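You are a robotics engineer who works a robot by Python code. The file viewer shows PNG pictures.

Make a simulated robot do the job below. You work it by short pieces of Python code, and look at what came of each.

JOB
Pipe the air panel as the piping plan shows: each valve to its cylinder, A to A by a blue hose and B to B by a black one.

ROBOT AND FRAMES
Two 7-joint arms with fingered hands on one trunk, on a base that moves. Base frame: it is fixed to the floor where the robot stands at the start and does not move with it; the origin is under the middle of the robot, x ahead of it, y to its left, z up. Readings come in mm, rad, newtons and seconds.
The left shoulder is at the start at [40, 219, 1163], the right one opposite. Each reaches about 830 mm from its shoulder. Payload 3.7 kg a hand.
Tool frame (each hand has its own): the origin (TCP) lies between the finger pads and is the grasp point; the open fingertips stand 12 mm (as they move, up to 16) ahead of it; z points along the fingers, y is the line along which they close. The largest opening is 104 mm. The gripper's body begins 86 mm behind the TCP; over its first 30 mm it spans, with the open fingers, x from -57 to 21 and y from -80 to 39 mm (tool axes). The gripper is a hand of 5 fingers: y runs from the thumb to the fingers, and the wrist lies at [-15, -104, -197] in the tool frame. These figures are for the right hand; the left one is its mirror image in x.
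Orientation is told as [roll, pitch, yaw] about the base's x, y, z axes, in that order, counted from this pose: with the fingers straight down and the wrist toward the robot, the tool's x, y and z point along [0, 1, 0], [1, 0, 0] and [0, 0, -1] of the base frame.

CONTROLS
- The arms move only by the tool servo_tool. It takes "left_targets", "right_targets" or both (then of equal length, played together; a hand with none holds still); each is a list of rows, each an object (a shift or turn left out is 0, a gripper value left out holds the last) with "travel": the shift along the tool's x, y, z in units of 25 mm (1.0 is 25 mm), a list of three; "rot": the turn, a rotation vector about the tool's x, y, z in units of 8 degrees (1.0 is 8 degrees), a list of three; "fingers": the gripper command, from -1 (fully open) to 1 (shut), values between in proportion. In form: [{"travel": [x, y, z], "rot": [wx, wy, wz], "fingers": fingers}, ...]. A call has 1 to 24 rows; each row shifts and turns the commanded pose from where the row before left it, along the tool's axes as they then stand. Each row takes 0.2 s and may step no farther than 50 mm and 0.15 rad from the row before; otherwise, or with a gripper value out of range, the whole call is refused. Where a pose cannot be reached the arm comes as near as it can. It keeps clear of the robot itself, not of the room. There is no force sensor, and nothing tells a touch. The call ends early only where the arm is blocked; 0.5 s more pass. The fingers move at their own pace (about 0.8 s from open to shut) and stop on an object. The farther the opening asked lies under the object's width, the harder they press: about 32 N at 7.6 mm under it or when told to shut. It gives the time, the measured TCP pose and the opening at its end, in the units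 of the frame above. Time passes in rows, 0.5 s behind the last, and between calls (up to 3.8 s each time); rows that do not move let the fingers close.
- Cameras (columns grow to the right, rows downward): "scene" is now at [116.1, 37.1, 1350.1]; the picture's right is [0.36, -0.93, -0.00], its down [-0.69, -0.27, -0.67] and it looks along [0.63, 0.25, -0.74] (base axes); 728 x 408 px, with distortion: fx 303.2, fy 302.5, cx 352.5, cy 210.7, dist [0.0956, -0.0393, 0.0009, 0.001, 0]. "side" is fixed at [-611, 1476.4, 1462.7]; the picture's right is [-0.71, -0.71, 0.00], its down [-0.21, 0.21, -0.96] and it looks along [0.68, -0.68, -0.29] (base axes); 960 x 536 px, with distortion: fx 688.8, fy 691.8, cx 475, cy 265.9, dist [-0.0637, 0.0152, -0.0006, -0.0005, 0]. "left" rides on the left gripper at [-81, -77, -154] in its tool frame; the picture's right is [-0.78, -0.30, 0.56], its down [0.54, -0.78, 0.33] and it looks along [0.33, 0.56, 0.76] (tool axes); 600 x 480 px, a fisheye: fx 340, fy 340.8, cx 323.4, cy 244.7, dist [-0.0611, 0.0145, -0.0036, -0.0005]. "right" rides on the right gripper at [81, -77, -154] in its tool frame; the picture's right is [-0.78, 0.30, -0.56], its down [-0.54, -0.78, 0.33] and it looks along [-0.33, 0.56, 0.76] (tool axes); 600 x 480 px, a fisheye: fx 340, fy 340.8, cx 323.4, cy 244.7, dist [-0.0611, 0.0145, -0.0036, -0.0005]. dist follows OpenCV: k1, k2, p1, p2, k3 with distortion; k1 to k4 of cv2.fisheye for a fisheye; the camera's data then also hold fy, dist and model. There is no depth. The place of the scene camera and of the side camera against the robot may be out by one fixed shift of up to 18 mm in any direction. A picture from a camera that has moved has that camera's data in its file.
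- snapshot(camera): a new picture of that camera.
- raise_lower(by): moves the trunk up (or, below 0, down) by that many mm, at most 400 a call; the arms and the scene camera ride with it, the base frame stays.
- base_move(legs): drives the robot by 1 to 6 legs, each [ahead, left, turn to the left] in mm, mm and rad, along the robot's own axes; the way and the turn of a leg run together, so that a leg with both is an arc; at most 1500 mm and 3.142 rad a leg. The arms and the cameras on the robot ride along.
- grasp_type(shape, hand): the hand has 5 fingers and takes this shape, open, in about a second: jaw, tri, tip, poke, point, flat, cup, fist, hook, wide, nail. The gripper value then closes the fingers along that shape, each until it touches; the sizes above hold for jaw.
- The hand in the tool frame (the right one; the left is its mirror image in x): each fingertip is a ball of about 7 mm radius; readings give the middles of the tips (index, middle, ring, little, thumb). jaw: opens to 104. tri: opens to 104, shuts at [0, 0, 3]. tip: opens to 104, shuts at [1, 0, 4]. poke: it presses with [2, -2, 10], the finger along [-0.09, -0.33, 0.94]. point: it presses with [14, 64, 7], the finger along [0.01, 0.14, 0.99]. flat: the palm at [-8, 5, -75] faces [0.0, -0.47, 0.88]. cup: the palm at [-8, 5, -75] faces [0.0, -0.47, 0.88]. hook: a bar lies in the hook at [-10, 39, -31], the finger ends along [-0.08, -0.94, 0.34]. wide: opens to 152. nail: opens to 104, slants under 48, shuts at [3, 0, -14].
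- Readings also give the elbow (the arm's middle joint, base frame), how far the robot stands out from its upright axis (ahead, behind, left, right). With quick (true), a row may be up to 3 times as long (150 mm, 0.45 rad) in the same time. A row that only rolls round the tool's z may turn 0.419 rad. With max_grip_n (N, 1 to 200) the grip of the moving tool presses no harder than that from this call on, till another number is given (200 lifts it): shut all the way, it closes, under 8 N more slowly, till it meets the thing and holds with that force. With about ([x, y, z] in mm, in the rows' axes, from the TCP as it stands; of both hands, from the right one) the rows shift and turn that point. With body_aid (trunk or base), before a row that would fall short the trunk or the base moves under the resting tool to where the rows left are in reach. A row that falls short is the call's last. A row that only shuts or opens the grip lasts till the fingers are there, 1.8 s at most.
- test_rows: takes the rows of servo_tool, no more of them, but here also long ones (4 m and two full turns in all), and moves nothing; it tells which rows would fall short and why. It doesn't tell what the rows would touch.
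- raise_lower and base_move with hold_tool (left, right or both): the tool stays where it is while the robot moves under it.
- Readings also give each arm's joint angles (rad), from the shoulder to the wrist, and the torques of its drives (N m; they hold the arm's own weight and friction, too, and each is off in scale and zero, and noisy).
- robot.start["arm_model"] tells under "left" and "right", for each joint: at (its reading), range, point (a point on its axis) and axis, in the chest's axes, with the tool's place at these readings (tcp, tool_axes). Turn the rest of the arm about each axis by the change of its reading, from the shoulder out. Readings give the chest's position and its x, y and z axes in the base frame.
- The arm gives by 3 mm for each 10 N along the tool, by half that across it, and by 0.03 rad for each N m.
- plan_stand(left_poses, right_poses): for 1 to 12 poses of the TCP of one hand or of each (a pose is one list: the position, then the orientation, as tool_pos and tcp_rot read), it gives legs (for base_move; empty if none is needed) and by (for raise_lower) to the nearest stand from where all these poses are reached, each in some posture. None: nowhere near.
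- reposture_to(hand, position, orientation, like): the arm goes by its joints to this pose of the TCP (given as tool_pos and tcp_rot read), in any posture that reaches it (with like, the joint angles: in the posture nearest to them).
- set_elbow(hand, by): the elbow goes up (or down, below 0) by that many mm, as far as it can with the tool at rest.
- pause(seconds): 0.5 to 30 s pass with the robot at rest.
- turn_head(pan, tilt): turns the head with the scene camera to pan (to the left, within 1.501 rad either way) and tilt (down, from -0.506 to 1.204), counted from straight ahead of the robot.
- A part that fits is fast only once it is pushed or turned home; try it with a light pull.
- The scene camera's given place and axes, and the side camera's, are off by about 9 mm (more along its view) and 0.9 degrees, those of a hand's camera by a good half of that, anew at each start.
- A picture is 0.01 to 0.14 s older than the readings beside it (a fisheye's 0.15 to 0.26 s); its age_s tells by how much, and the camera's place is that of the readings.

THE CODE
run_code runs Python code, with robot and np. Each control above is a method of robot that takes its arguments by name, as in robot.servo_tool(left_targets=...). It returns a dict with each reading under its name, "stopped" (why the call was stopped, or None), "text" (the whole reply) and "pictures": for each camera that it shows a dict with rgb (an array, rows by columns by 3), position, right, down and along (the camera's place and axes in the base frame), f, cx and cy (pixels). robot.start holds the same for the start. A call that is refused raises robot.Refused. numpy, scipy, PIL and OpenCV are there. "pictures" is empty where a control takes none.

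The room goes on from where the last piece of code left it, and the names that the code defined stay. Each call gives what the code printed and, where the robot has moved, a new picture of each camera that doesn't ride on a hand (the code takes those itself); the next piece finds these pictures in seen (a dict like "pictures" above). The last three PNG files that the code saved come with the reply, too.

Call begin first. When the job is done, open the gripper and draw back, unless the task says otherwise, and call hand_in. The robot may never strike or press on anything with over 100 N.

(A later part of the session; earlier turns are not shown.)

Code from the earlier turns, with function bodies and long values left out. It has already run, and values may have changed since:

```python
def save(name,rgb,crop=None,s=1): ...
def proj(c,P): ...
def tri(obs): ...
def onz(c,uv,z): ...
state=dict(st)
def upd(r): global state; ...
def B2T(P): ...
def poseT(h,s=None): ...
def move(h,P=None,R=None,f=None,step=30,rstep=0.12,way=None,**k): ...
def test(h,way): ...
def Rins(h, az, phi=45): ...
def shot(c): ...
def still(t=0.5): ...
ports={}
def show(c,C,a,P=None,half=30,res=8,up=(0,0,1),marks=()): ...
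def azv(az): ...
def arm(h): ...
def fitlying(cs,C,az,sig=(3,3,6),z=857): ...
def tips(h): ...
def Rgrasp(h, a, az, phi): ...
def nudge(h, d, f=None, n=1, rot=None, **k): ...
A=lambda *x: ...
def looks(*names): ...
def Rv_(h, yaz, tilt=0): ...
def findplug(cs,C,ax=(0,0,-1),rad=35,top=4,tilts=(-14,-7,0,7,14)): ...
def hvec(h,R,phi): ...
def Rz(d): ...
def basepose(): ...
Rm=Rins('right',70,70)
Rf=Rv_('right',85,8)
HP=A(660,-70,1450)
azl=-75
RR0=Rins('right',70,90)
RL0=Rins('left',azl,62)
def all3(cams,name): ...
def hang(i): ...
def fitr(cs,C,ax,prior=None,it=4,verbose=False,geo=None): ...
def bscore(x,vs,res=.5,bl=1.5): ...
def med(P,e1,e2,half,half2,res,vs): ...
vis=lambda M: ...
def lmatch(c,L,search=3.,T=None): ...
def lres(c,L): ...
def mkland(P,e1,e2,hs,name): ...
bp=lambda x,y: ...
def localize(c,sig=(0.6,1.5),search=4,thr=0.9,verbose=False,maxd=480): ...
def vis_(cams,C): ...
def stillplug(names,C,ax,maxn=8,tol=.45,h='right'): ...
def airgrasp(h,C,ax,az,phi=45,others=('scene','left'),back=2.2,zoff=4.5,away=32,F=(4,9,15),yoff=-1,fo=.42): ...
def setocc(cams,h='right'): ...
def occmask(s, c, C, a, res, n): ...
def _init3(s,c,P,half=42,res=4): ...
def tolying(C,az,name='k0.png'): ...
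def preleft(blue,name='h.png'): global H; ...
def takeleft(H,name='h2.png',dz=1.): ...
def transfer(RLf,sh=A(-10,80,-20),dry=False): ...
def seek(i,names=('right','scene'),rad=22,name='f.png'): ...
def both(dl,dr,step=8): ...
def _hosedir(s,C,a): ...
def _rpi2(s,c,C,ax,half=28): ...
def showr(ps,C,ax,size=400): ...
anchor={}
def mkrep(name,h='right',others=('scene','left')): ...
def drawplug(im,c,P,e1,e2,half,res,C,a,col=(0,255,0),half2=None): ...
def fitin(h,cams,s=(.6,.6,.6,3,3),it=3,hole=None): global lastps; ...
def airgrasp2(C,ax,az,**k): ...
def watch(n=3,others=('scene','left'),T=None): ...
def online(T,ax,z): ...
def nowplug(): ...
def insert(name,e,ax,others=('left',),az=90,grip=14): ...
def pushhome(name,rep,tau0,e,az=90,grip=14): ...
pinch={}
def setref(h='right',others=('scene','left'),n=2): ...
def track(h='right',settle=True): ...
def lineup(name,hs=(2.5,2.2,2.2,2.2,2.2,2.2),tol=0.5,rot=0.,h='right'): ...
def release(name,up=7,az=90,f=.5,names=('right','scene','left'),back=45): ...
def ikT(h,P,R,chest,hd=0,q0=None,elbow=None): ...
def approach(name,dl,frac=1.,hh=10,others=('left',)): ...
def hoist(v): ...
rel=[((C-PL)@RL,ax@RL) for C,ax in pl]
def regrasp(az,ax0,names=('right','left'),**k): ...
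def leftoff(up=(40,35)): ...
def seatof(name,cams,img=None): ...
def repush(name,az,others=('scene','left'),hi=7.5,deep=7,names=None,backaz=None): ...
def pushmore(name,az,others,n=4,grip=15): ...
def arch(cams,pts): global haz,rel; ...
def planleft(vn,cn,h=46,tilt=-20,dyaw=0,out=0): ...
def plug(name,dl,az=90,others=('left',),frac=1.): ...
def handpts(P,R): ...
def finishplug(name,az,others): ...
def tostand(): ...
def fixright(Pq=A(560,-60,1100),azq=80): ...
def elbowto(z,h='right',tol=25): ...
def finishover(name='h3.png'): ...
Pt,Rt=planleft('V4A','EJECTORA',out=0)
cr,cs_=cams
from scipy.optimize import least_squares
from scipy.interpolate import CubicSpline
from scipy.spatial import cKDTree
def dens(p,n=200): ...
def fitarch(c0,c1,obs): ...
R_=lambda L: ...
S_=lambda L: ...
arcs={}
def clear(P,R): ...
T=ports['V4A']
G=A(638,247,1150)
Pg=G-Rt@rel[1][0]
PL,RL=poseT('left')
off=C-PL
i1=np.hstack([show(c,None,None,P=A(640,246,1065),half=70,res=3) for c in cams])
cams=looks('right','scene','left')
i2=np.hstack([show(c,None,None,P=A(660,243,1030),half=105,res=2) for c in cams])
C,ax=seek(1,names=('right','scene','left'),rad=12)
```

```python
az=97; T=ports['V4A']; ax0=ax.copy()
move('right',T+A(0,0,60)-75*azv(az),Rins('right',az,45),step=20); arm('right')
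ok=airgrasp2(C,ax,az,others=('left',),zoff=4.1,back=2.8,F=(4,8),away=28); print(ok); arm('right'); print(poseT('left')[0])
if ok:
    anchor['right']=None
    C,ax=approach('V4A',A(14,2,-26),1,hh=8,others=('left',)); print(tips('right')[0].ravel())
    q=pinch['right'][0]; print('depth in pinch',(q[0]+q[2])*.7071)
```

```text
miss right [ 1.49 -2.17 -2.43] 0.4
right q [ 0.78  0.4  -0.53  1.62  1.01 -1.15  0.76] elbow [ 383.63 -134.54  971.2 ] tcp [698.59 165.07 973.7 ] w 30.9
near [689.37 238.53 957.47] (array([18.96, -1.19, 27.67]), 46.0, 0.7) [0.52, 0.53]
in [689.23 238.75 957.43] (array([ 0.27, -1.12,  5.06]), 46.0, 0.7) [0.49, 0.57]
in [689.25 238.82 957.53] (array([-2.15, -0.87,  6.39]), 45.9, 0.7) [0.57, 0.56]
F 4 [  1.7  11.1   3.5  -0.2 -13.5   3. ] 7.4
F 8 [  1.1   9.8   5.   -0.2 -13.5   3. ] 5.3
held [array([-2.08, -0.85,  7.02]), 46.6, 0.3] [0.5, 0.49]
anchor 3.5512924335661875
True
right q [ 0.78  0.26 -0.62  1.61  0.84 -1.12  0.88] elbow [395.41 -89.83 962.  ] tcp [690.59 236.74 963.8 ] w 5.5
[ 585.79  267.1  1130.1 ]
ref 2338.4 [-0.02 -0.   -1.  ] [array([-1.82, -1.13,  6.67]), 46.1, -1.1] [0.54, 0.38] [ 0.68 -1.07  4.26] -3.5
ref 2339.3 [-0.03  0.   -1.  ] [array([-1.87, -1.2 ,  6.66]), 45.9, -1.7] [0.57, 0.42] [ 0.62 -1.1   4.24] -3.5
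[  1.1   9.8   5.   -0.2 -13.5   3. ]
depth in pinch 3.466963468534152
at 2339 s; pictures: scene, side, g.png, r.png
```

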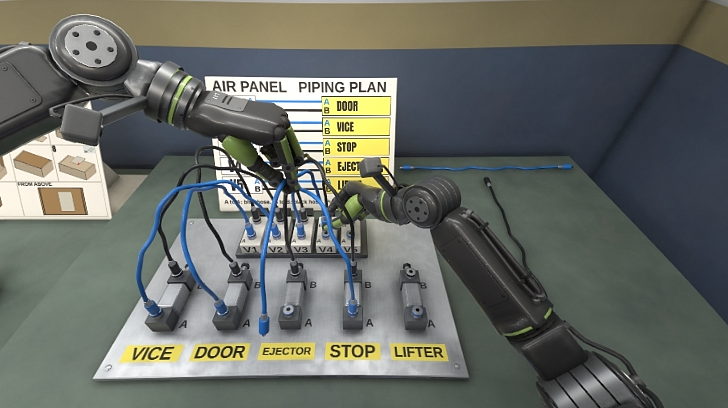

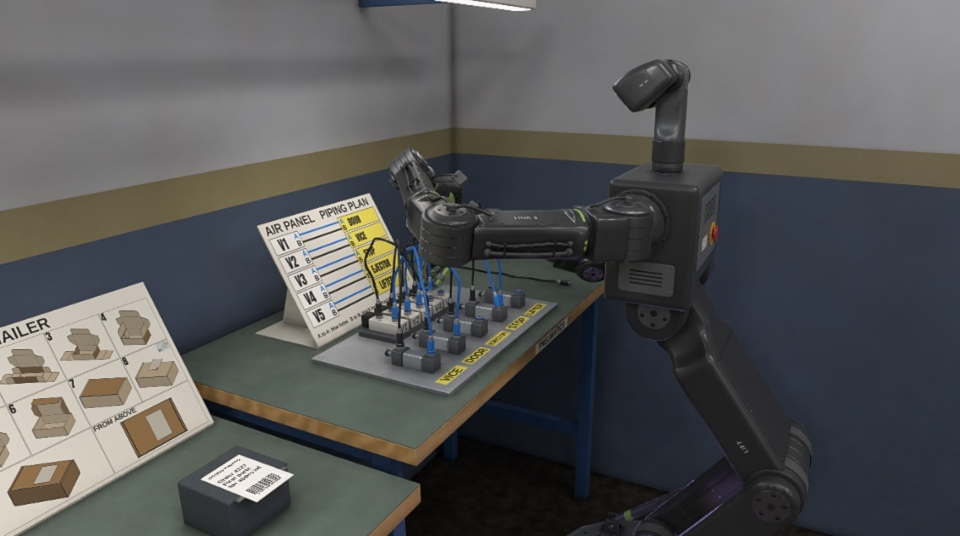

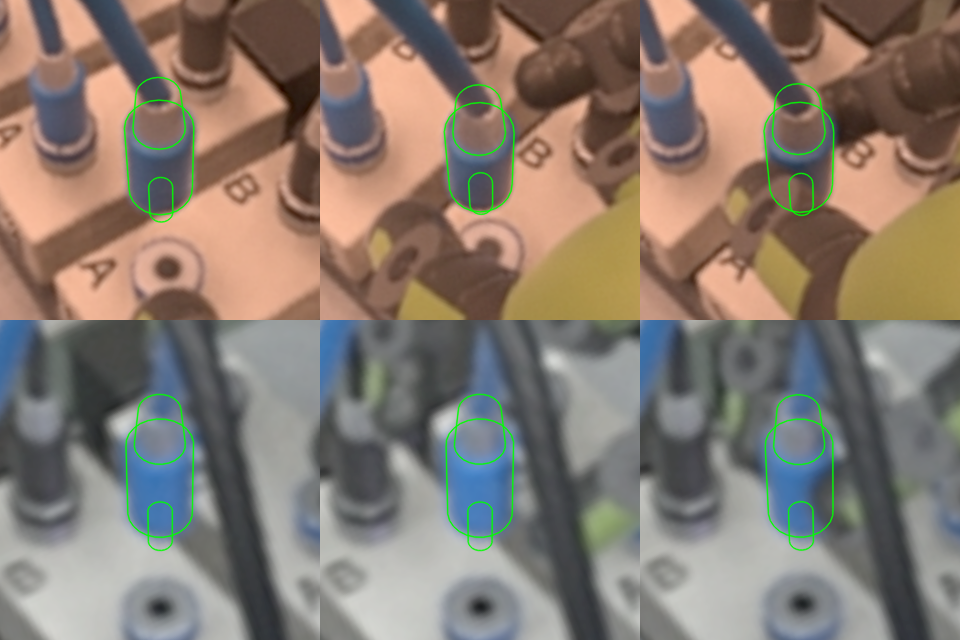

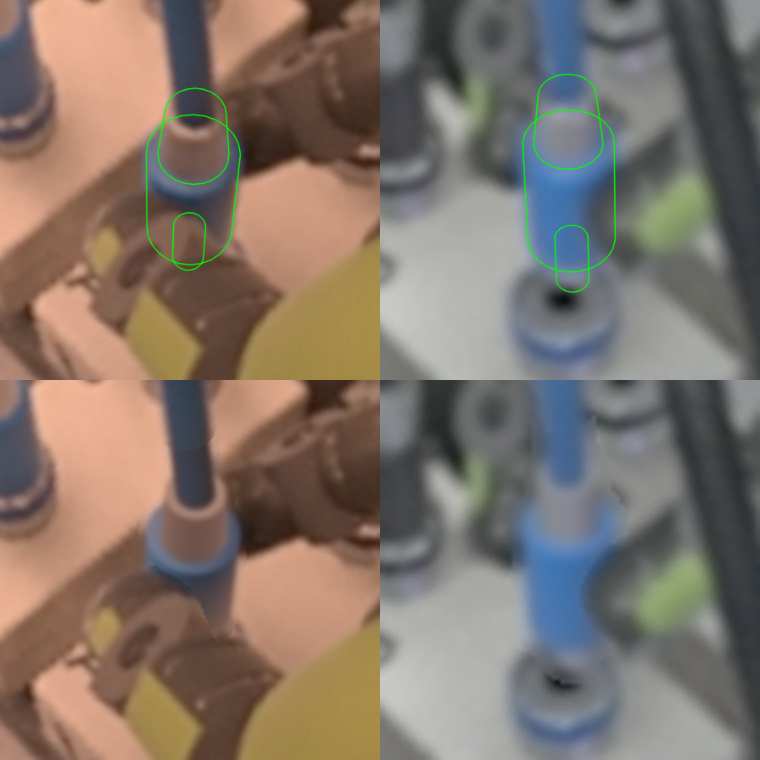

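```python
upd(robot.set_elbow(hand='right',by=50)); arm('right')
ok=finishplug('V4A',az,('left',)); print(ok)
```

```text
right q [ 0.93  0.45 -0.96  1.59  0.99 -0.85  1.04] elbow [ 406.8  -140.48 1008.4 ] tcp [690.04 233.56 944.5 ] w 5.5
start [-0.03  0.01 -1.  ] [array([-1.78, -1.14,  6.7 ]), 45.6, -1.3] [0.54] [-1.99  0.02  7.38]
2341.5 [-0.02 -0.01 -1.  ] [46.8, -1.1] [0.53] off line [ 0.16 -0.94  2.59]
2342.2 [-0.03 -0.02 -1.  ] [47.2, -1.6] [0.53] off line [-0.02 -1.08  2.59]
2343.2 [-0.02 -0.01 -1.  ] [46.4, -1.0] [0.6] off line [0.49 0.41 3.12]
a by hand [ 0.69  0.74 -2.01] seen [ 0.12  0.36 -1.4 ] ax [-0.04 -0.03 -1.  ] [array([-1.18, -1.28,  6.45]), 47.9, -2.3] F [ 0.85  0.75 -2.51] [  1.1   9.8   5.    0.9 -13.3   3. ]
not entered?
False
at 2345 s; pictures: scene, side, l.png, p.png
```

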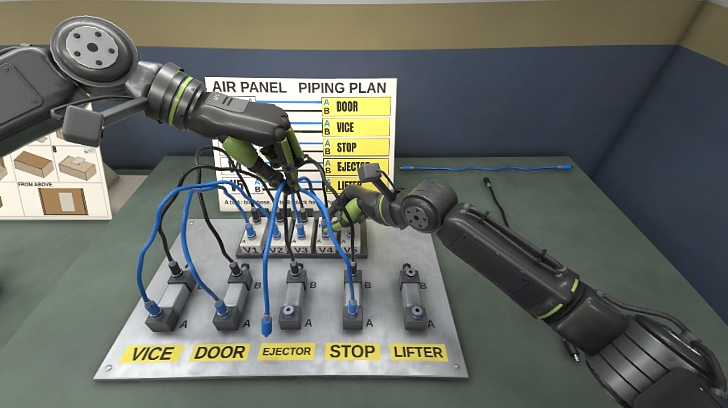

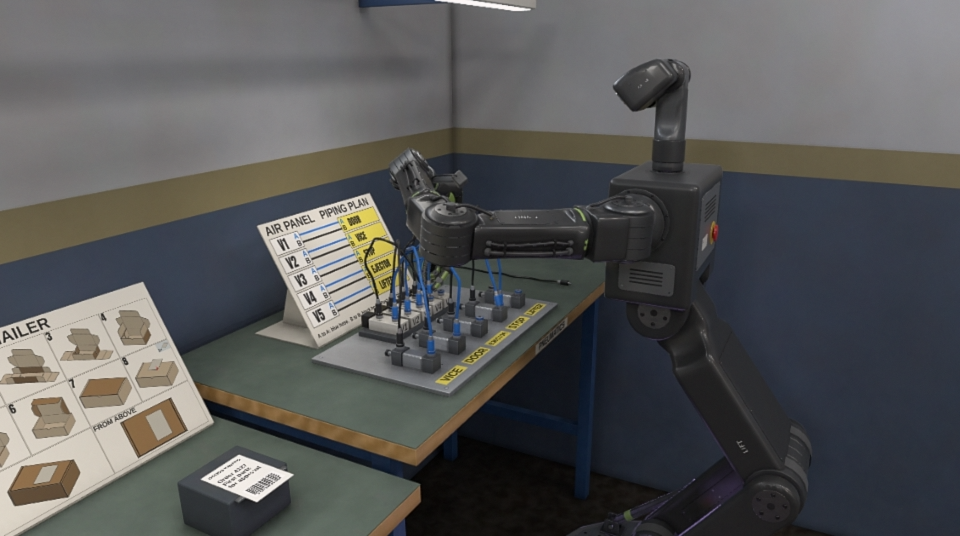

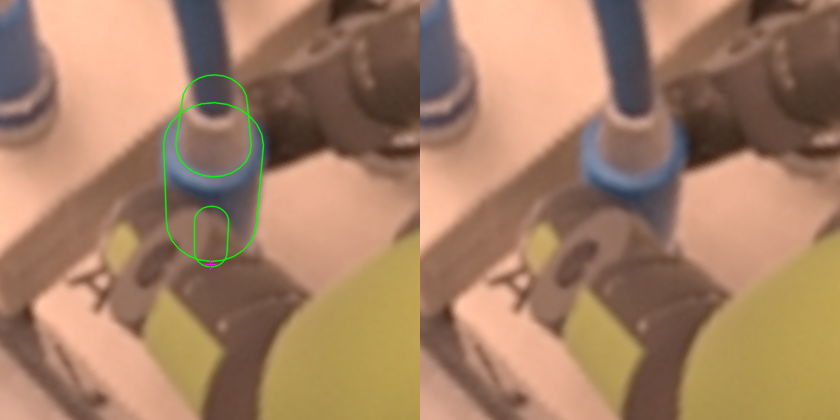

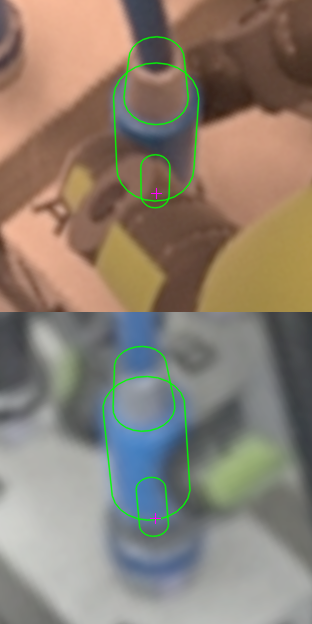

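```python
def insert(name,e,ax,others=('left',),az=90,grip=14):
    T=ports[name]; rep=mkrep(name,others=others); tau0=np.array(state['right_joint torques'])
    nudge('right',A(-.7*e[0],-.7*e[1],0)+ax*(max(e[2],-1)+3.2),n=2); e=rep('a')
    if e[2]>-1.7: nudge('right',nowplug()[1]*2.5,n=2); e=rep('a2')
    if e[2]>-1.5 or np.hypot(*e[:2])>3: print('not entered?'); return False
    return pushhome(name,rep,tau0,e,az,grip)
ok=insert('V4A',A(0,0,-1),nowplug()[1],others=('left',),az=az); print(ok)
```

```text
a by hand [-0.02 -0.72 -3.04] seen [-0.16  0.24 -2.34] ax [-0.   -0.02 -1.  ] [array([-0.15, -2.07,  6.48]), 47.2, -0.1] F [-0.52 -0.62  0.04] [  2.6   9.3   4.    1.7 -14.1   2.3]
p0 by hand [ 0.83 -0.12 -4.84] seen [-0.02 -0.03 -4.35] ax [-0.05 -0.01 -1.  ] [array([ 0.12, -1.8 ,  6.1 ]), 46.8, -3.1] F [-0.68 -0.4  -5.7 ] [  0.8   8.8   3.3   2.1 -13.6   3.5]
p1 by hand [-0.39  0.37 -7.  ] seen [-0.08  0.05 -5.91] ax [-0.03 -0.01 -1.  ] [array([ 0.8 , -1.85,  5.22]), 47.3, -2.2] F [ -0.99  -0.05 -10.97] [  0.8   8.6   3.9   3.3 -12.9   3.4]
p2 by hand [ -0.36   0.41 -10.51] seen [ 0.11  0.23 -9.57] ax [ 0.01  0.   -1.  ] [array([ 1.2 , -2.19,  4.26]), 46.8, 0.1] F [ -0.66  -0.68 -14.08] [  2.8   7.9   4.2   2.1 -14.2   3.6]
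p3 by hand [ -0.06  -0.26 -11.98] seen [-0.01  0.18 -9.77] ax [ 0.01  0.   -1.  ] [array([ 3.11, -1.95,  3.08]), 46.8, -0.2] F [ -3.21  -2.75 -14.11] [  2.8   7.9   4.2   2.1 -12.9   3.5]
True
at 2352 s; pictures: scene, side, p.png
```

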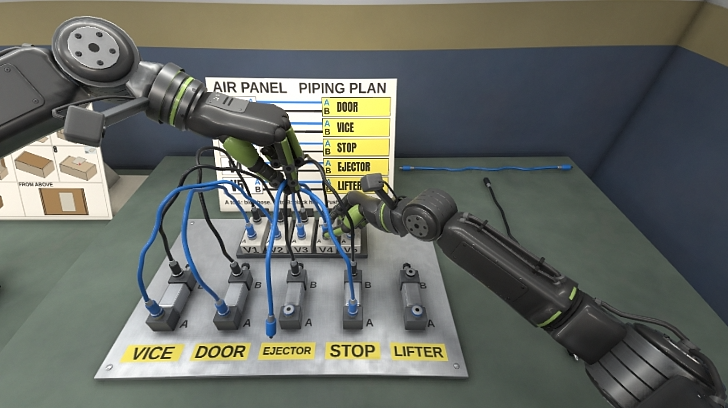

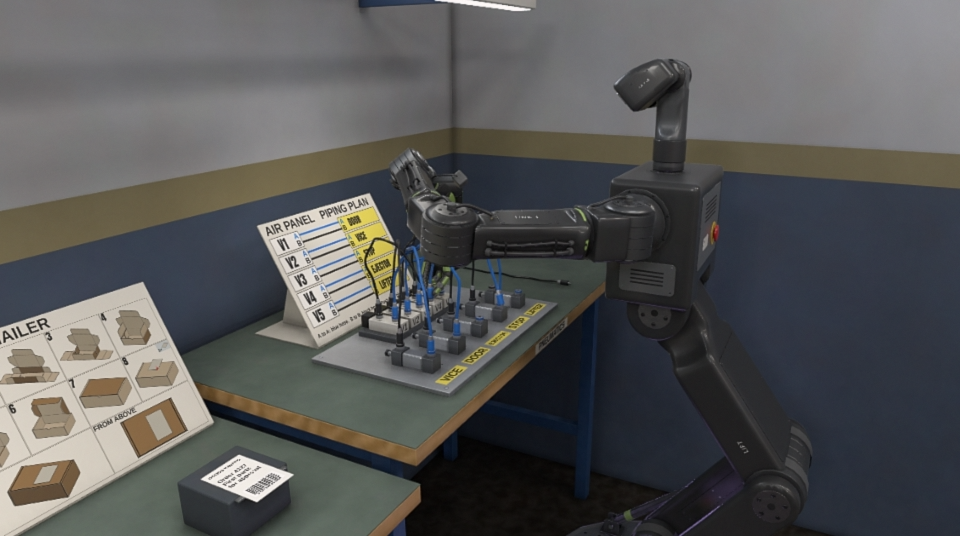

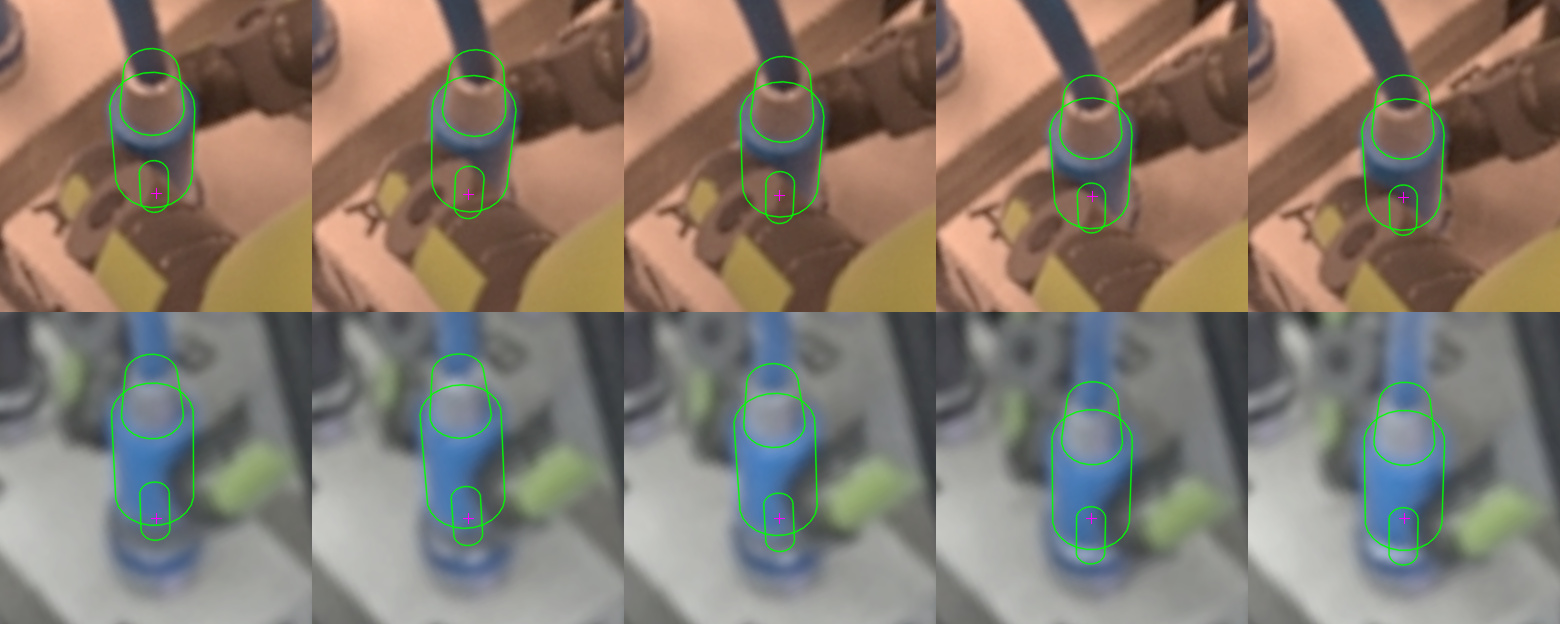

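```python
cams=release('V4A',up=4.5,az=az,names=('right','left'))
move('right',way=[(A(700,130,975),Rins('right',97,45)),(A(640,30,1000),Rins('right',92,45))],step=25)
move('left',A(610,268,1098),Rz(-3)@Rt,step=6); print(hang(0))
r=upd(robot.raise_lower(by=45,hold_tool='both')); r=upd(robot.base_move(legs=[[-10,-90,0]],hold_tool='both')); print(r['stopped'],basepose(),poseT('left')[0]); arm('left'); arm('right')
T=ports['EJECTORA']; az=48
way=[(A(545,50,972),Rins('right',90,45)),(A(455,115,944),Rins('right',90,40)),(A(438,200,950),Rins('right',76,42)),(A(445,250,965),Rins('right',58,44))]
s=test('right',way+[(A(492,298,955),Rins('right',az,45)),(T+A(0,0,12),Rins('right',az,45))]); print(s.split('\n')[0])
```

```text
V4A seated [-0.13 -0.1  10.46] [ 0.   -0.01 -1.  ] [0.45, 0.61]
(array([490.81, 320.19, 949.62]), array([-0.35,  0.19, -0.92]))
None (array([ 120.42,  111.36, 1217.6 ]), np.float64(0.01974294797177761)) [ 609.66  272.67 1097.6 ]
left q [ 1.48  0.91 -1.33  1.46  2.38 -1.24 -1.14] elbow [ 366.89  566.59 1204.5 ] tcp [ 609.66  272.67 1097.6 ] w 0.0
right q [ 0.8   0.79 -0.85  1.89  1.04 -0.85  1.11] elbow [ 332.93 -328.07 1067.5 ] tcp [ 638.54   31.59 1000.2 ] w 26.2
every row is in reach
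at 2364 s; pictures: scene, side, s.png
```

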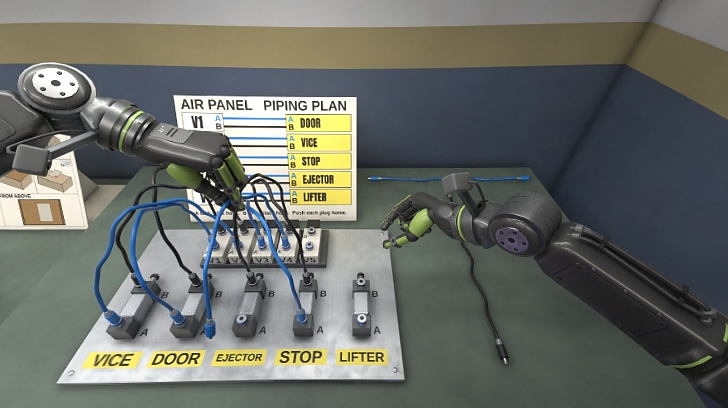

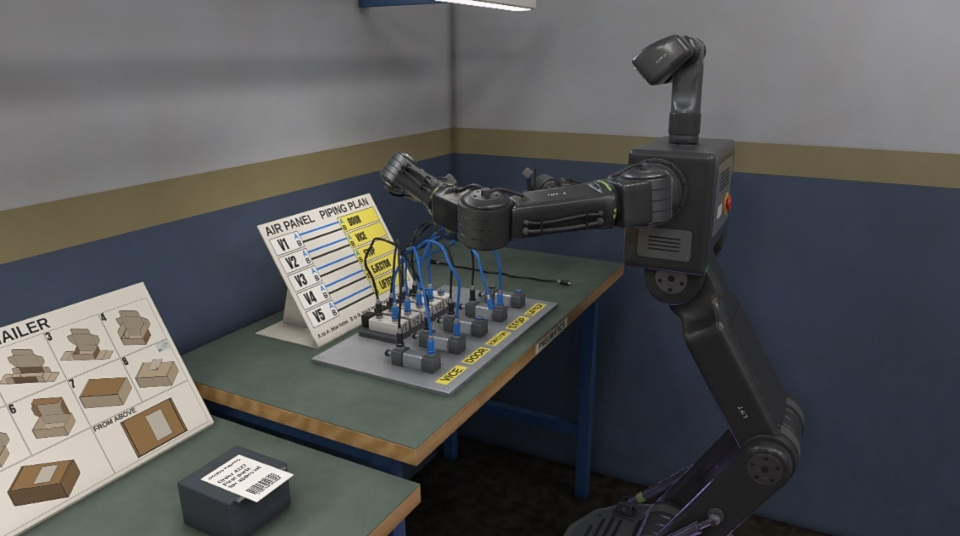

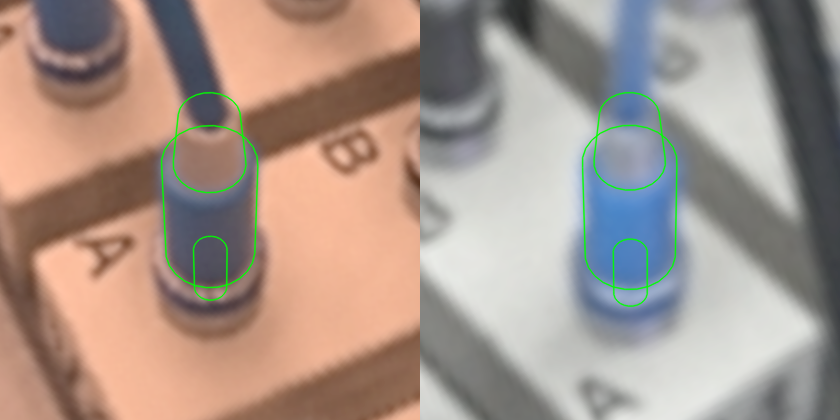

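```python
move('right',way=way,step=22); arm('right'); still(1)
cams=looks('right','scene','left'); setocc(cams); all3(cams,'a.png')
C,ax,f=findplug(vis_(cams,A(495,305,945)),A(495,305,945),hang(0)[1],rad=18); C,ax,f,ps=fitr(vis_(cams,C),C,ax); print(C,ax,f)
save('f.png',np.hstack([show(c,C,ax,half=40,res=5) for c in cams]))
Rg=Rgrasp('right',ax,az,45); print(handpts(C,Rg)); print(test('right',[(C-26*hvec('right',Rg,45),Rg),(C,Rg),(T+A(0,0,12),Rins('right',az,45))]).split('\n')[0])
```

```text
right q [ 0.36 -0.09 -1.32  2.12 -0.56 -1.83  1.93] elbow [275.24 -59.47 925.8 ] tcp [445.92 250.47 966.  ] w 26.3
[489.21 314.52 947.13] [-0.34  0.13 -0.93] [0.37, 0.71, 0.87]
{'knuckle': array([513., 257., 973.]), 'back': array([489., 229., 996.]), 'back2': array([466., 209., 986.]), 'wrist': array([ 365.,  252., 1122.]), 'cam': array([ 459.,  304., 1135.]), 'thumbbase': array([ 433.,  302., 1034.])}
every row is in reach
at 2370 s; pictures: scene, side, a.png, f.png
```

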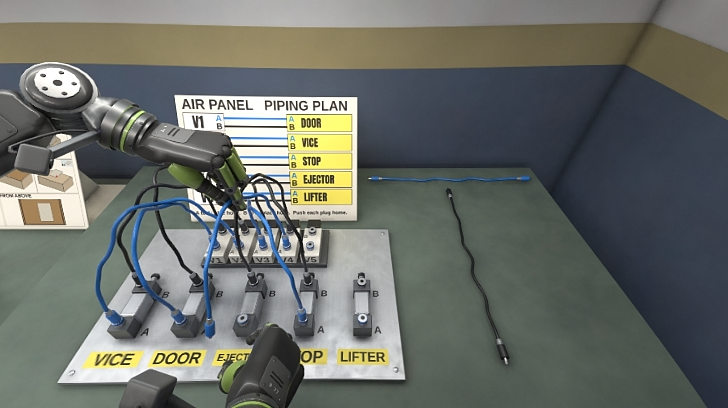

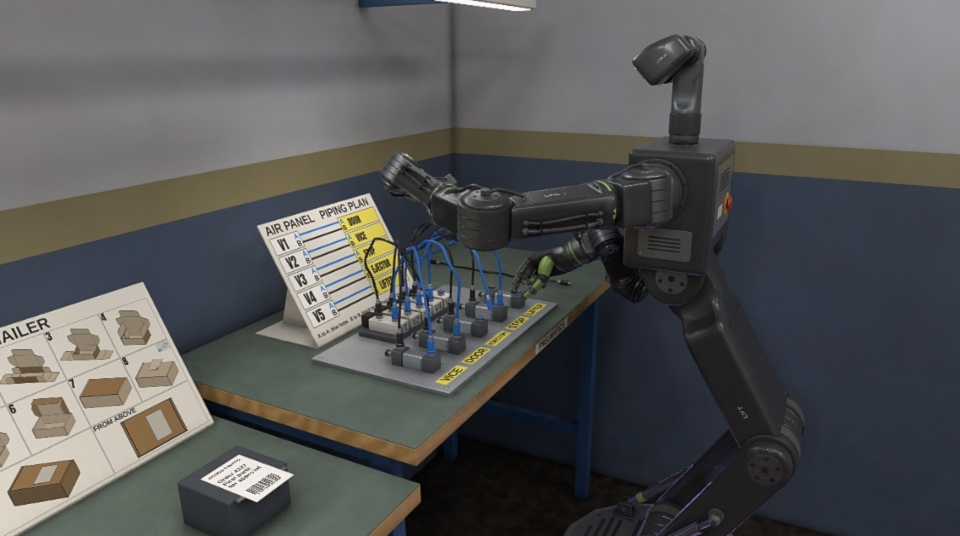

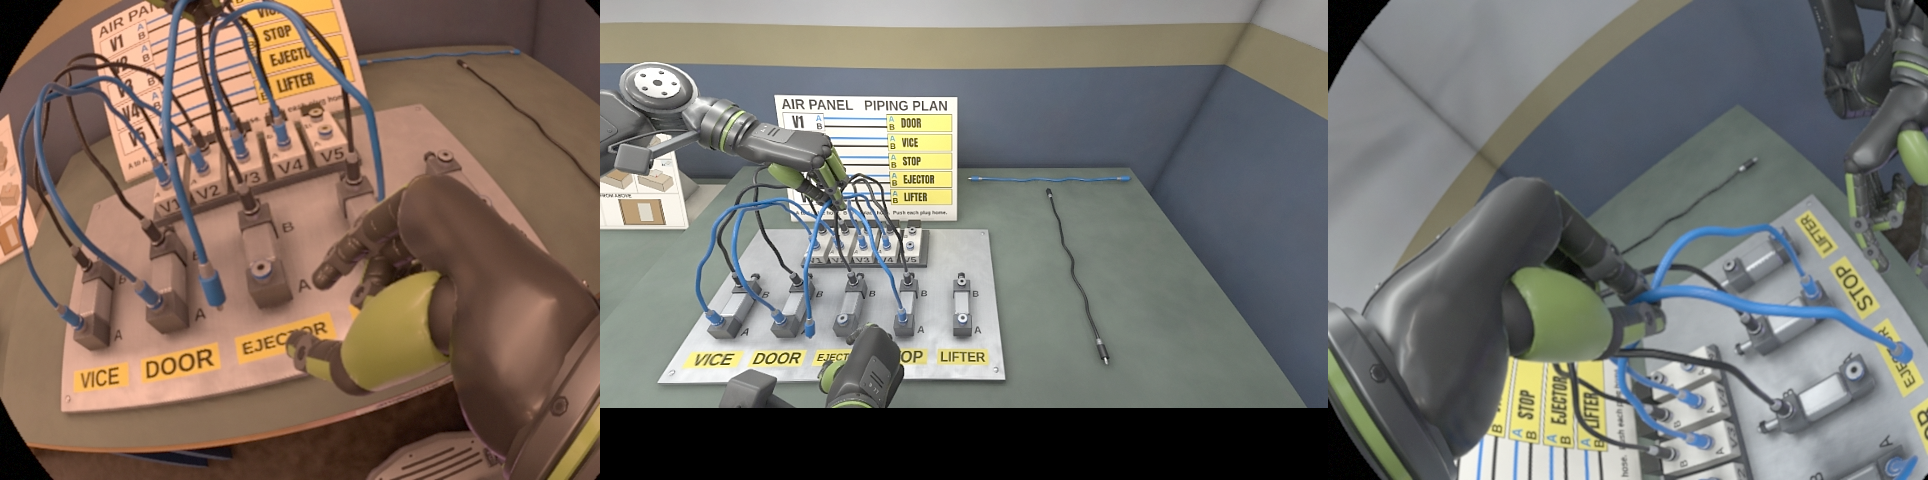

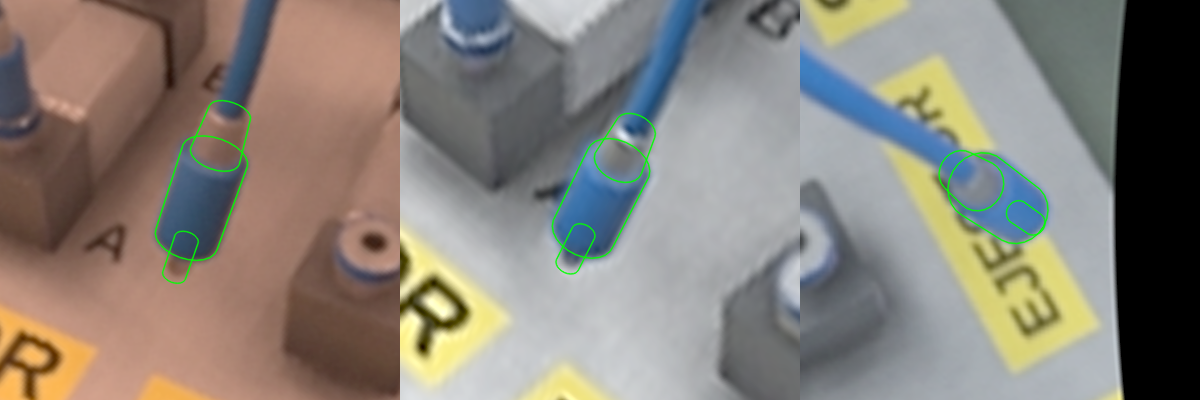

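```python
az=50; ax0=ax.copy()
def depth(): q=pinch['right'][0]; return (q[0]+q[2])*.7071
ok=airgrasp2(C,ax,az,others=('left',),zoff=4.1,back=2.8,F=(4,8),away=26); print(ok); arm('right')
if ok:
    anchor['right']=None
    C,ax=approach('EJECTORA',A(2,-5,-2),.9,hh=8,others=('left',)); print(tips('right')[0].ravel(),'depth',depth())
    if depth()<6: ok=finishplug('EJECTORA',az,('left',)); print(ok)
```

```text
near [489.12 314.66 946.81] (array([15.91, -3.14, 27.84]), 44.6, 0.0) [0.44, 0.9]
in [489.1  314.7  946.86] (array([-1.6 , -1.16,  5.56]), 44.5, 0.5) [0.54, 0.84]
F 4 [  1.1  11.2   2.8  -0.9 -13.1   2.4] 11.8
F 8 [  1.3  10.9   4.9  -0.2 -11.9   2.9] 4.9
held [array([-1.48, -0.04,  6.12]), 44.6, 0.4] [0.57, 0.76]
anchor 3.2678900378643023
True
right q [ 1.02 -0.16 -1.47  1.78  0.38 -1.81  2.71] elbow [ 421.14  -39.56 1058.7 ] tcp [488.85 310.86 951.8 ] w 5.0
ref 2382.4 [-0.02  0.03 -1.  ] [array([-0.95, -0.28,  5.87]), 43.9, 0.6] [0.38, 0.37] [ 1.04 -0.31  3.81] -2.9
ref 2387.2 [-0.02  0.02 -1.  ] [array([-1.17, -0.49,  5.74]), 43.8, 1.0] [0.39, 0.38] [ 0.81 -0.54  3.68] -2.9
[  1.    9.4   4.1   0.1 -11.3   3.6] depth 3.301616397976618
start [-0.03  0.02 -1.  ] [array([-1.1 , -0.36,  5.77]), 44.2, 0.4] [0.38] [-0.23  1.28  8.36]
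2394.3 [-0.04  0.03 -1.  ] [44.3, -0.2] [0.39] off line [0.27 0.38 2.31]
a by hand [-0.09 -0.57 -1.82] seen [ 0.03  0.29 -1.5 ] ax [-0.05  0.06 -1.  ] [array([-0.62, -0.38,  5.83]), 43.2, -1.7] F [-0.72  0.4  -2.6 ] [  0.8   9.7   3.7   1.  -11.5   2.7]
a2 by hand [ 0.3   0.06 -3.61] seen [ 0.35  0.38 -2.73] ax [-0.05  0.07 -1.  ] [array([ 0.18, -0.33,  5.41]), 43.2, -2.4] F [-1.21  0.37 -5.45] [  1.2  11.5   3.9   1.5 -12.2   3.3]
p0 by hand [-1.04  1.14 -5.85] seen [-0.09  0.39 -4.61] ax [-0.06  0.04 -1.  ] [array([1.46, 0.38, 4.74]), 45.2, -1.7] F [ -2.36   1.88 -10.9 ] [  3.   11.    4.7   2.5 -10.9   3. ]
p1 by hand [ -1.54   0.22 -10.2 ] seen [-0.26  0.49 -9.3 ] ax [-0.04  0.03 -1.  ] [array([2.7 , 0.66, 4.64]), 44.6, -0.4] F [ -2.31   3.04 -11.72] [  3.9  11.9   5.5   2.3 -10.5   2.6]
p2 by hand [ -0.47   0.96 -10.77] seen [-0.03  0.09 -9.53] ax [-0.03  0.   -1.  ] [array([3.62, 1.1 , 3.76]), 45.8, 0.7] F [ -3.44   3.4  -14.73] [  3.9  11.9   5.5   3.7 -10.1   1.7]
True
at 2402 s; pictures: scene, side, r.png, l.png, p.png
```

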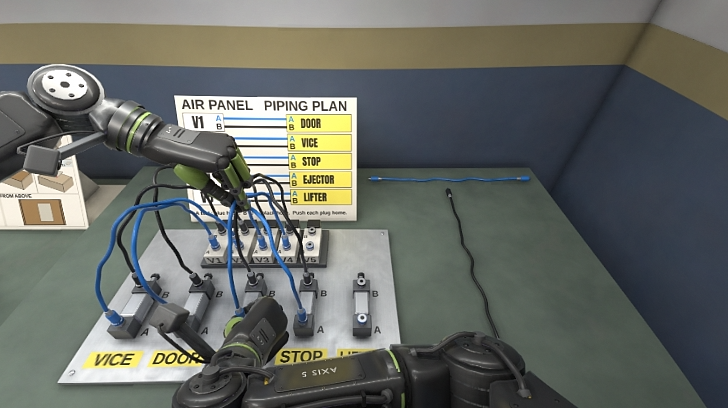

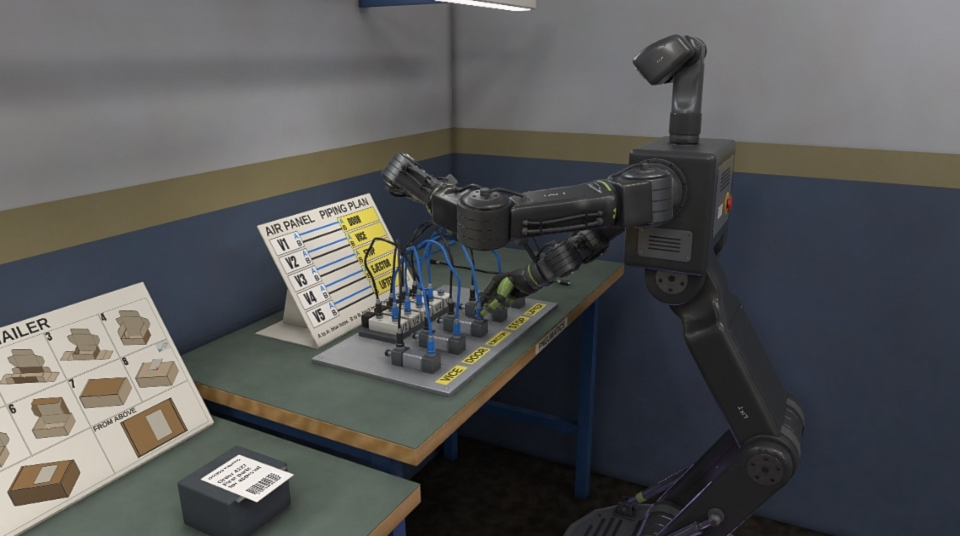

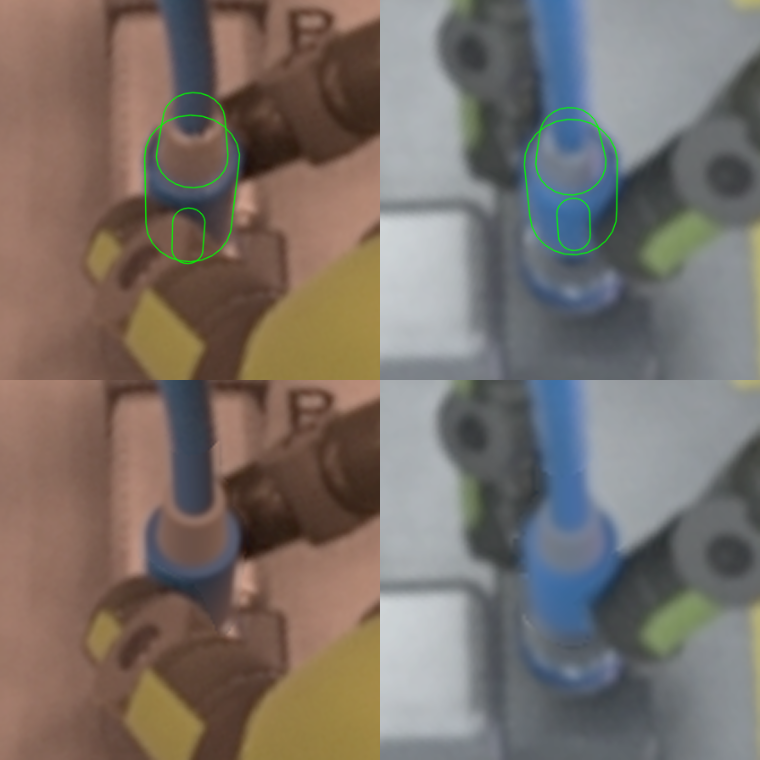

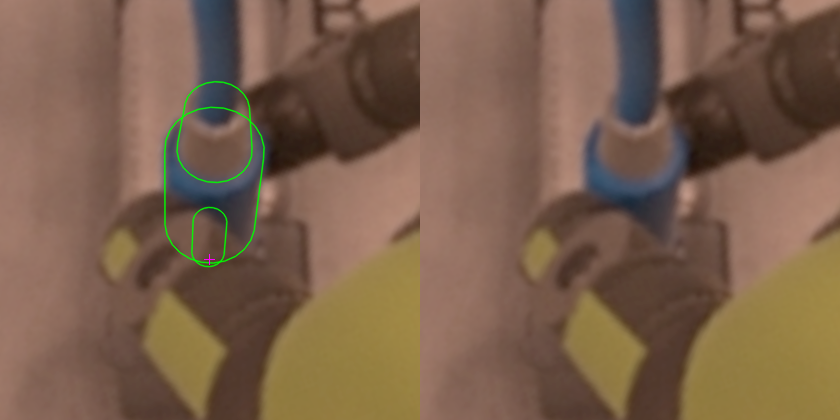

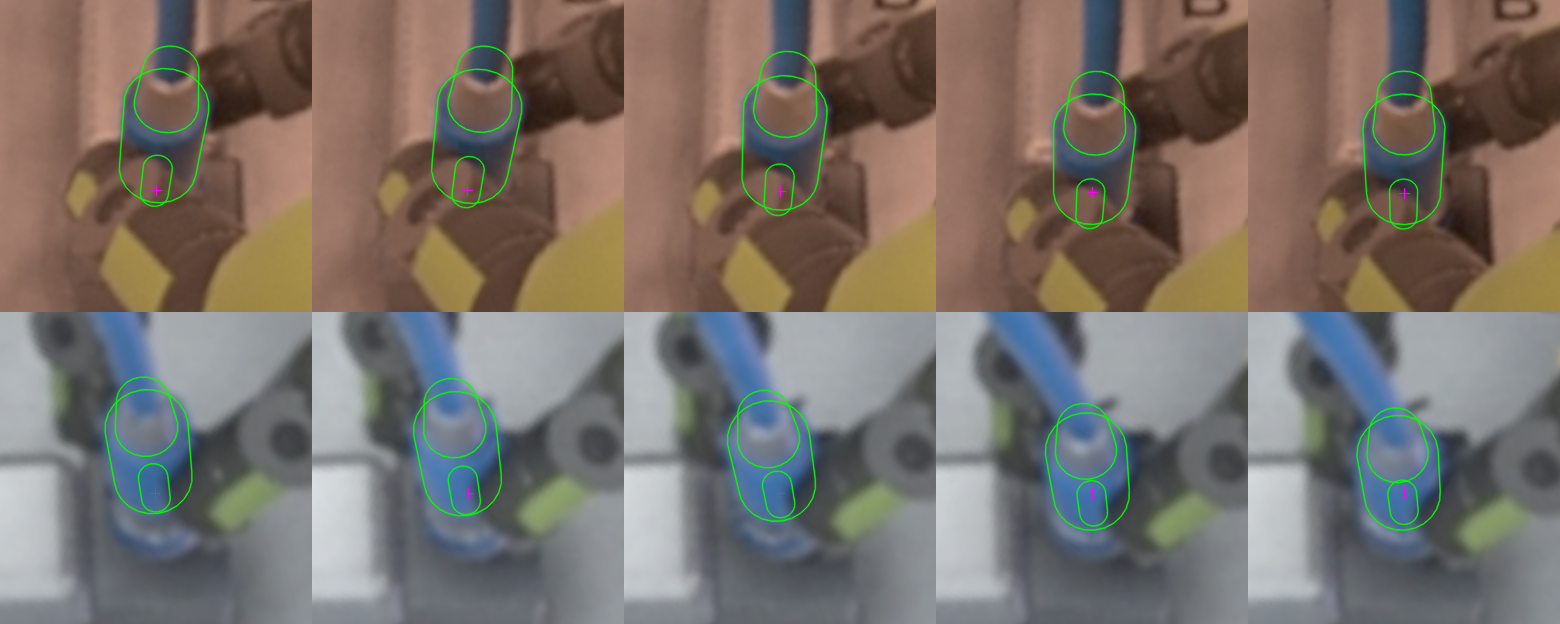

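```python
cams=release('EJECTORA',up=4.5,az=35,names=('right','left'))
leftoff((45,40))
move('right',way=[(A(455,250,962),Rins('right',56,44)),(A(438,200,950),Rins('right',76,42)),(A(455,115,944),Rins('right',90,40)),(A(545,50,975),Rins('right',90,45))],step=24); arm('right')
if B2T(state['right_elbow'])[2]>1080: elbowto(1040)
move('right',A(620,-40,1060),Rins('right',80,45)); arm('right')
move('left',A(600,330,1300),Rv_('left',-75,-20),step=20)
cams=looks('right','scene','left'); all3(cams,'a.png'); print(state['stands out'])
```

```text
EJECTORA seated [ 0.31  0.16 10.49] [-0.02 -0.   -1.  ] [0.41, 0.45]
right q [ 1.18  1.02 -1.59  2.23  0.49 -0.64  1.92] elbow [ 325.16 -370.25 1153.9 ] tcp [543.52  47.78 974.6 ] w 26.1
right q [ 0.76  0.99 -0.66  2.1   1.01 -0.99  1.35] elbow [ 292.49 -369.36 1093.9 ] tcp [ 620.98  -40.53 1061.2 ] w 26.1
[547.0, 301.0, 537.0, 556.0]
at 2421 s; pictures: scene, side, s.png, a.png
```

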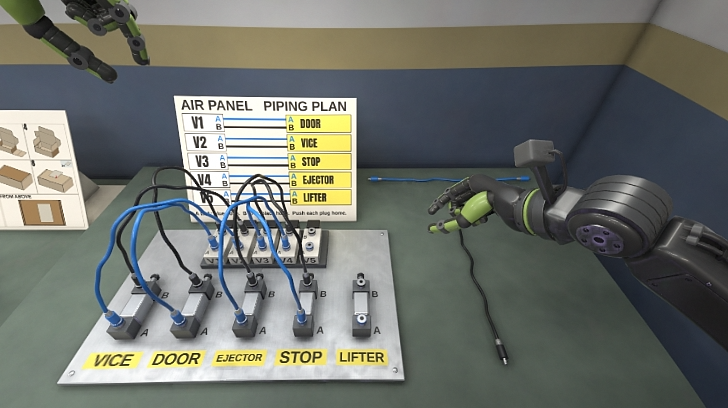

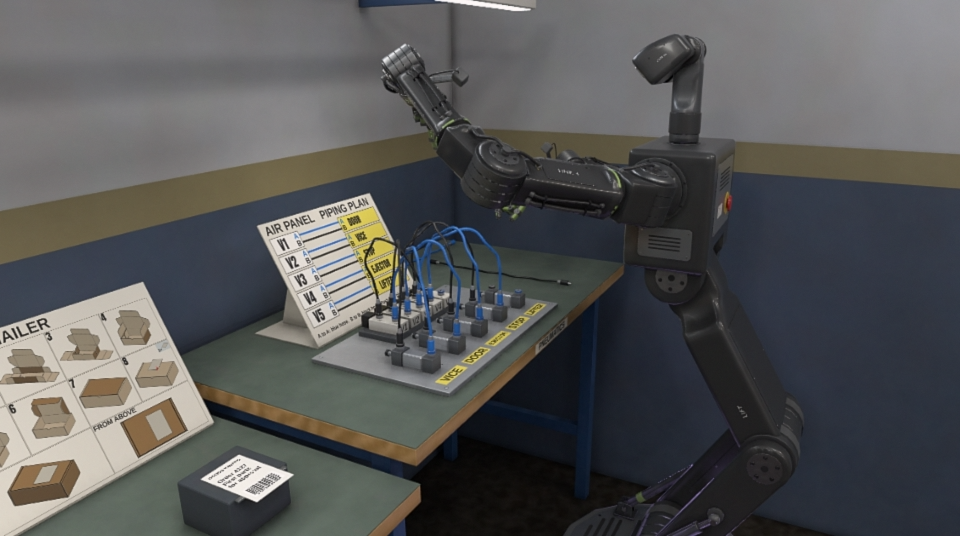

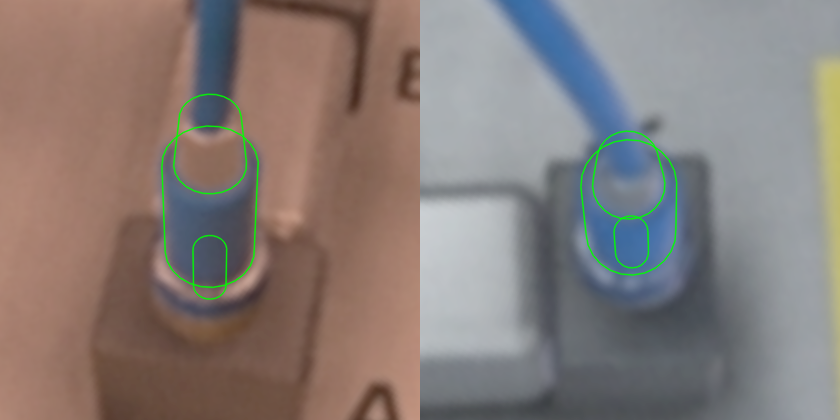

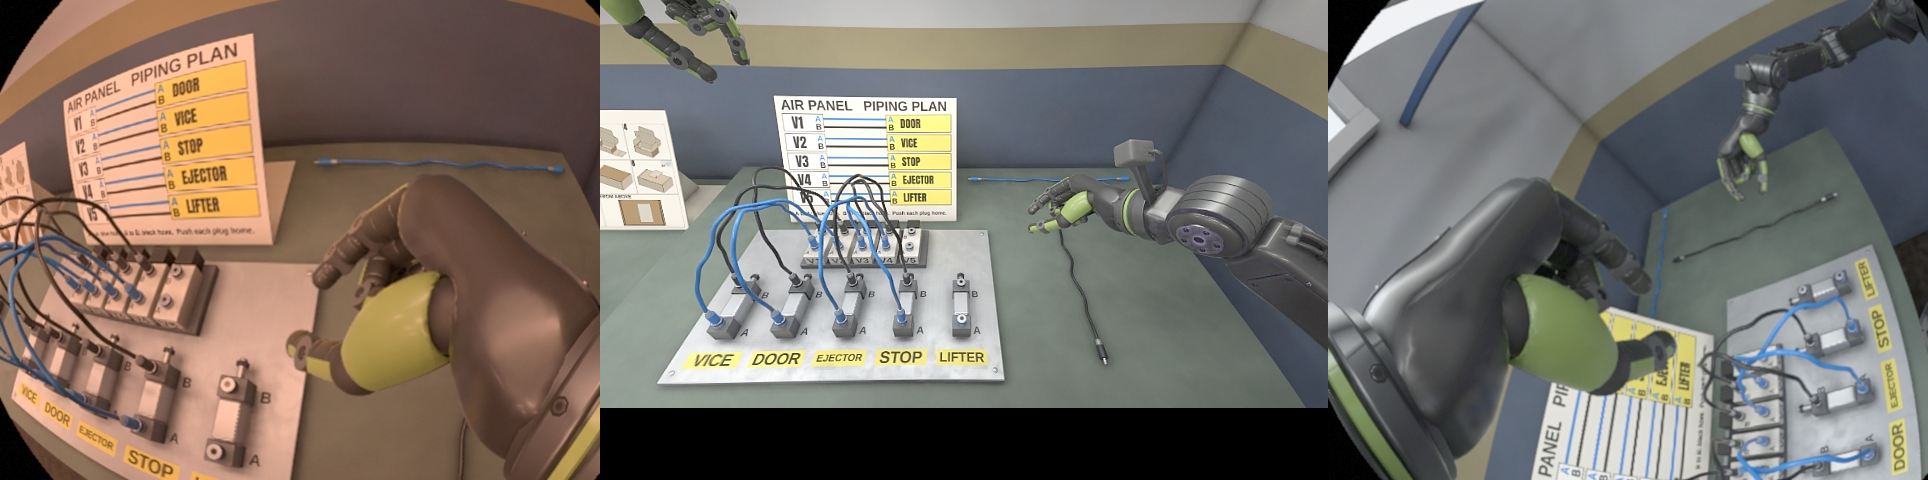

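```python
cs_=cams[1]; cr=cams[0]
Cl,r_=tri([(cs_,np.array((376,179.5))),(cr,np.array((323,162.)))]); print(Cl,r_)
Cl,azl_,f=fitlying([cr,cs_],onz(cs_,np.array((376,179.5)),856.2),90,sig=(5,5,6),z=856.2); print(Cl,azl_,f)
for yaw,tl in ((20,-12),(20,-16)):
    R=Rv_('right',yaw,tl); P=A(Cl[0],Cl[1]-3,864); print(yaw,tl,handpts(P,R))
    for b in (A(225,190,1147),A(245,190,1147),A(245,190,1110)):
        print('  ',b,ikT('right',P,R,b,q0=[1.2,.3,-.5,.8,1.5,-1.2,0])[:2],ikT('right',P+A(0,0,35),R,b,q0=[1.2,.3,-.5,.8,1.5,-1.2,0])[:2])
```

```text
[971.49  26.91 876.74] [0.6, 1.1]
[1001.2    30.42  856.2 ] 85.27302749363255 117.91261532121788
20 -12 {'knuckle': array([1031.,   45.,  922.]), 'back': array([1023.,   25.,  960.]), 'back2': array([1031.,   -4.,  970.]), 'wrist': array([ 872.,  -35., 1035.]), 'cam': array([873.,  67., 999.]), 'thumbbase': array([928.,   6., 935.])}
   [ 225.  190. 1147.] (array([ 1.33,  0.05, -0.72,  0.13,  1.1 , -0.62, -0.53]), np.float64(5.1)) (array([ 1.39,  0.05, -0.71,  0.14,  1.07, -0.69, -0.49]), np.float64(1.6))
   [ 245.  190. 1147.] (array([ 1.24,  0.22, -0.98,  0.52,  1.13, -0.69, -0.21]), np.float64(0.0)) (array([ 1.29,  0.26, -1.01,  0.61,  1.12, -0.75, -0.13]), np.float64(0.0))
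   [ 245.  190. 1110.] (array([ 1.29,  0.26, -1.01,  0.61,  1.12, -0.76, -0.13]), np.float64(0.0)) (array([ 1.34,  0.28, -1.02,  0.65,  1.11, -0.82, -0.09]), np.float64(0.0))
20 -16 {'knuckle': array([1027.,   43.,  924.]), 'back': array([1017.,   22.,  961.]), 'back2': array([1024.,   -7.,  971.]), 'wrist': array([ 861.,  -39., 1025.]), 'cam': array([864.,  64., 991.]), 'thumbbase': array([923.,   4., 929.])}
   [ 225.  190. 1147.] (array([ 1.29,  0.1 , -0.84,  0.22,  1.24, -0.58, -0.52]), np.float64(0.1)) (array([ 1.31,  0.18, -0.96,  0.43,  1.2 , -0.65, -0.31]), np.float64(0.0))
   [ 245.  190. 1147.] (array([ 1.19,  0.28, -0.99,  0.65,  1.1 , -0.62, -0.14]), np.float64(0.0)) (array([ 1.23,  0.31, -0.99,  0.72,  1.07, -0.7 , -0.07]), np.float64(0.0))
   [ 245.  190. 1110.] (array([ 1.23,  0.31, -0.98,  0.72,  1.06, -0.7 , -0.07]), np.float64(0.0)) (array([ 1.29,  0.33, -1.01,  0.77,  1.07, -0.76, -0.03]), np.float64(0.0))
at 2421 s; pictures: none, as the robot has not moved
```

```python
print(Rm,Rf,HP,RR0,RL0,azl)
cams=looks('left','right','scene'); all3(cams,'a.png')
c=shot('side'); save('s.png',c['rgb'])
```

```text
[[ 0.12  0.94  0.32]
 [ 0.32 -0.34  0.88]
 [ 0.94  0.   -0.34]] [[-1.    0.09 -0.01]
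 [ 0.09  0.99 -0.14]
 [ 0.   -0.14 -0.99]] [ 660.  -70. 1450.] [[ 0.    0.94  0.34]
 [ 0.   -0.34  0.94]
 [ 1.    0.   -0.  ]] [[-0.12  0.97  0.23]
 [ 0.45  0.26 -0.85]
 [-0.88  0.   -0.47]] -75
at 2421 s; pictures: scene, side, a.png, s.png
```

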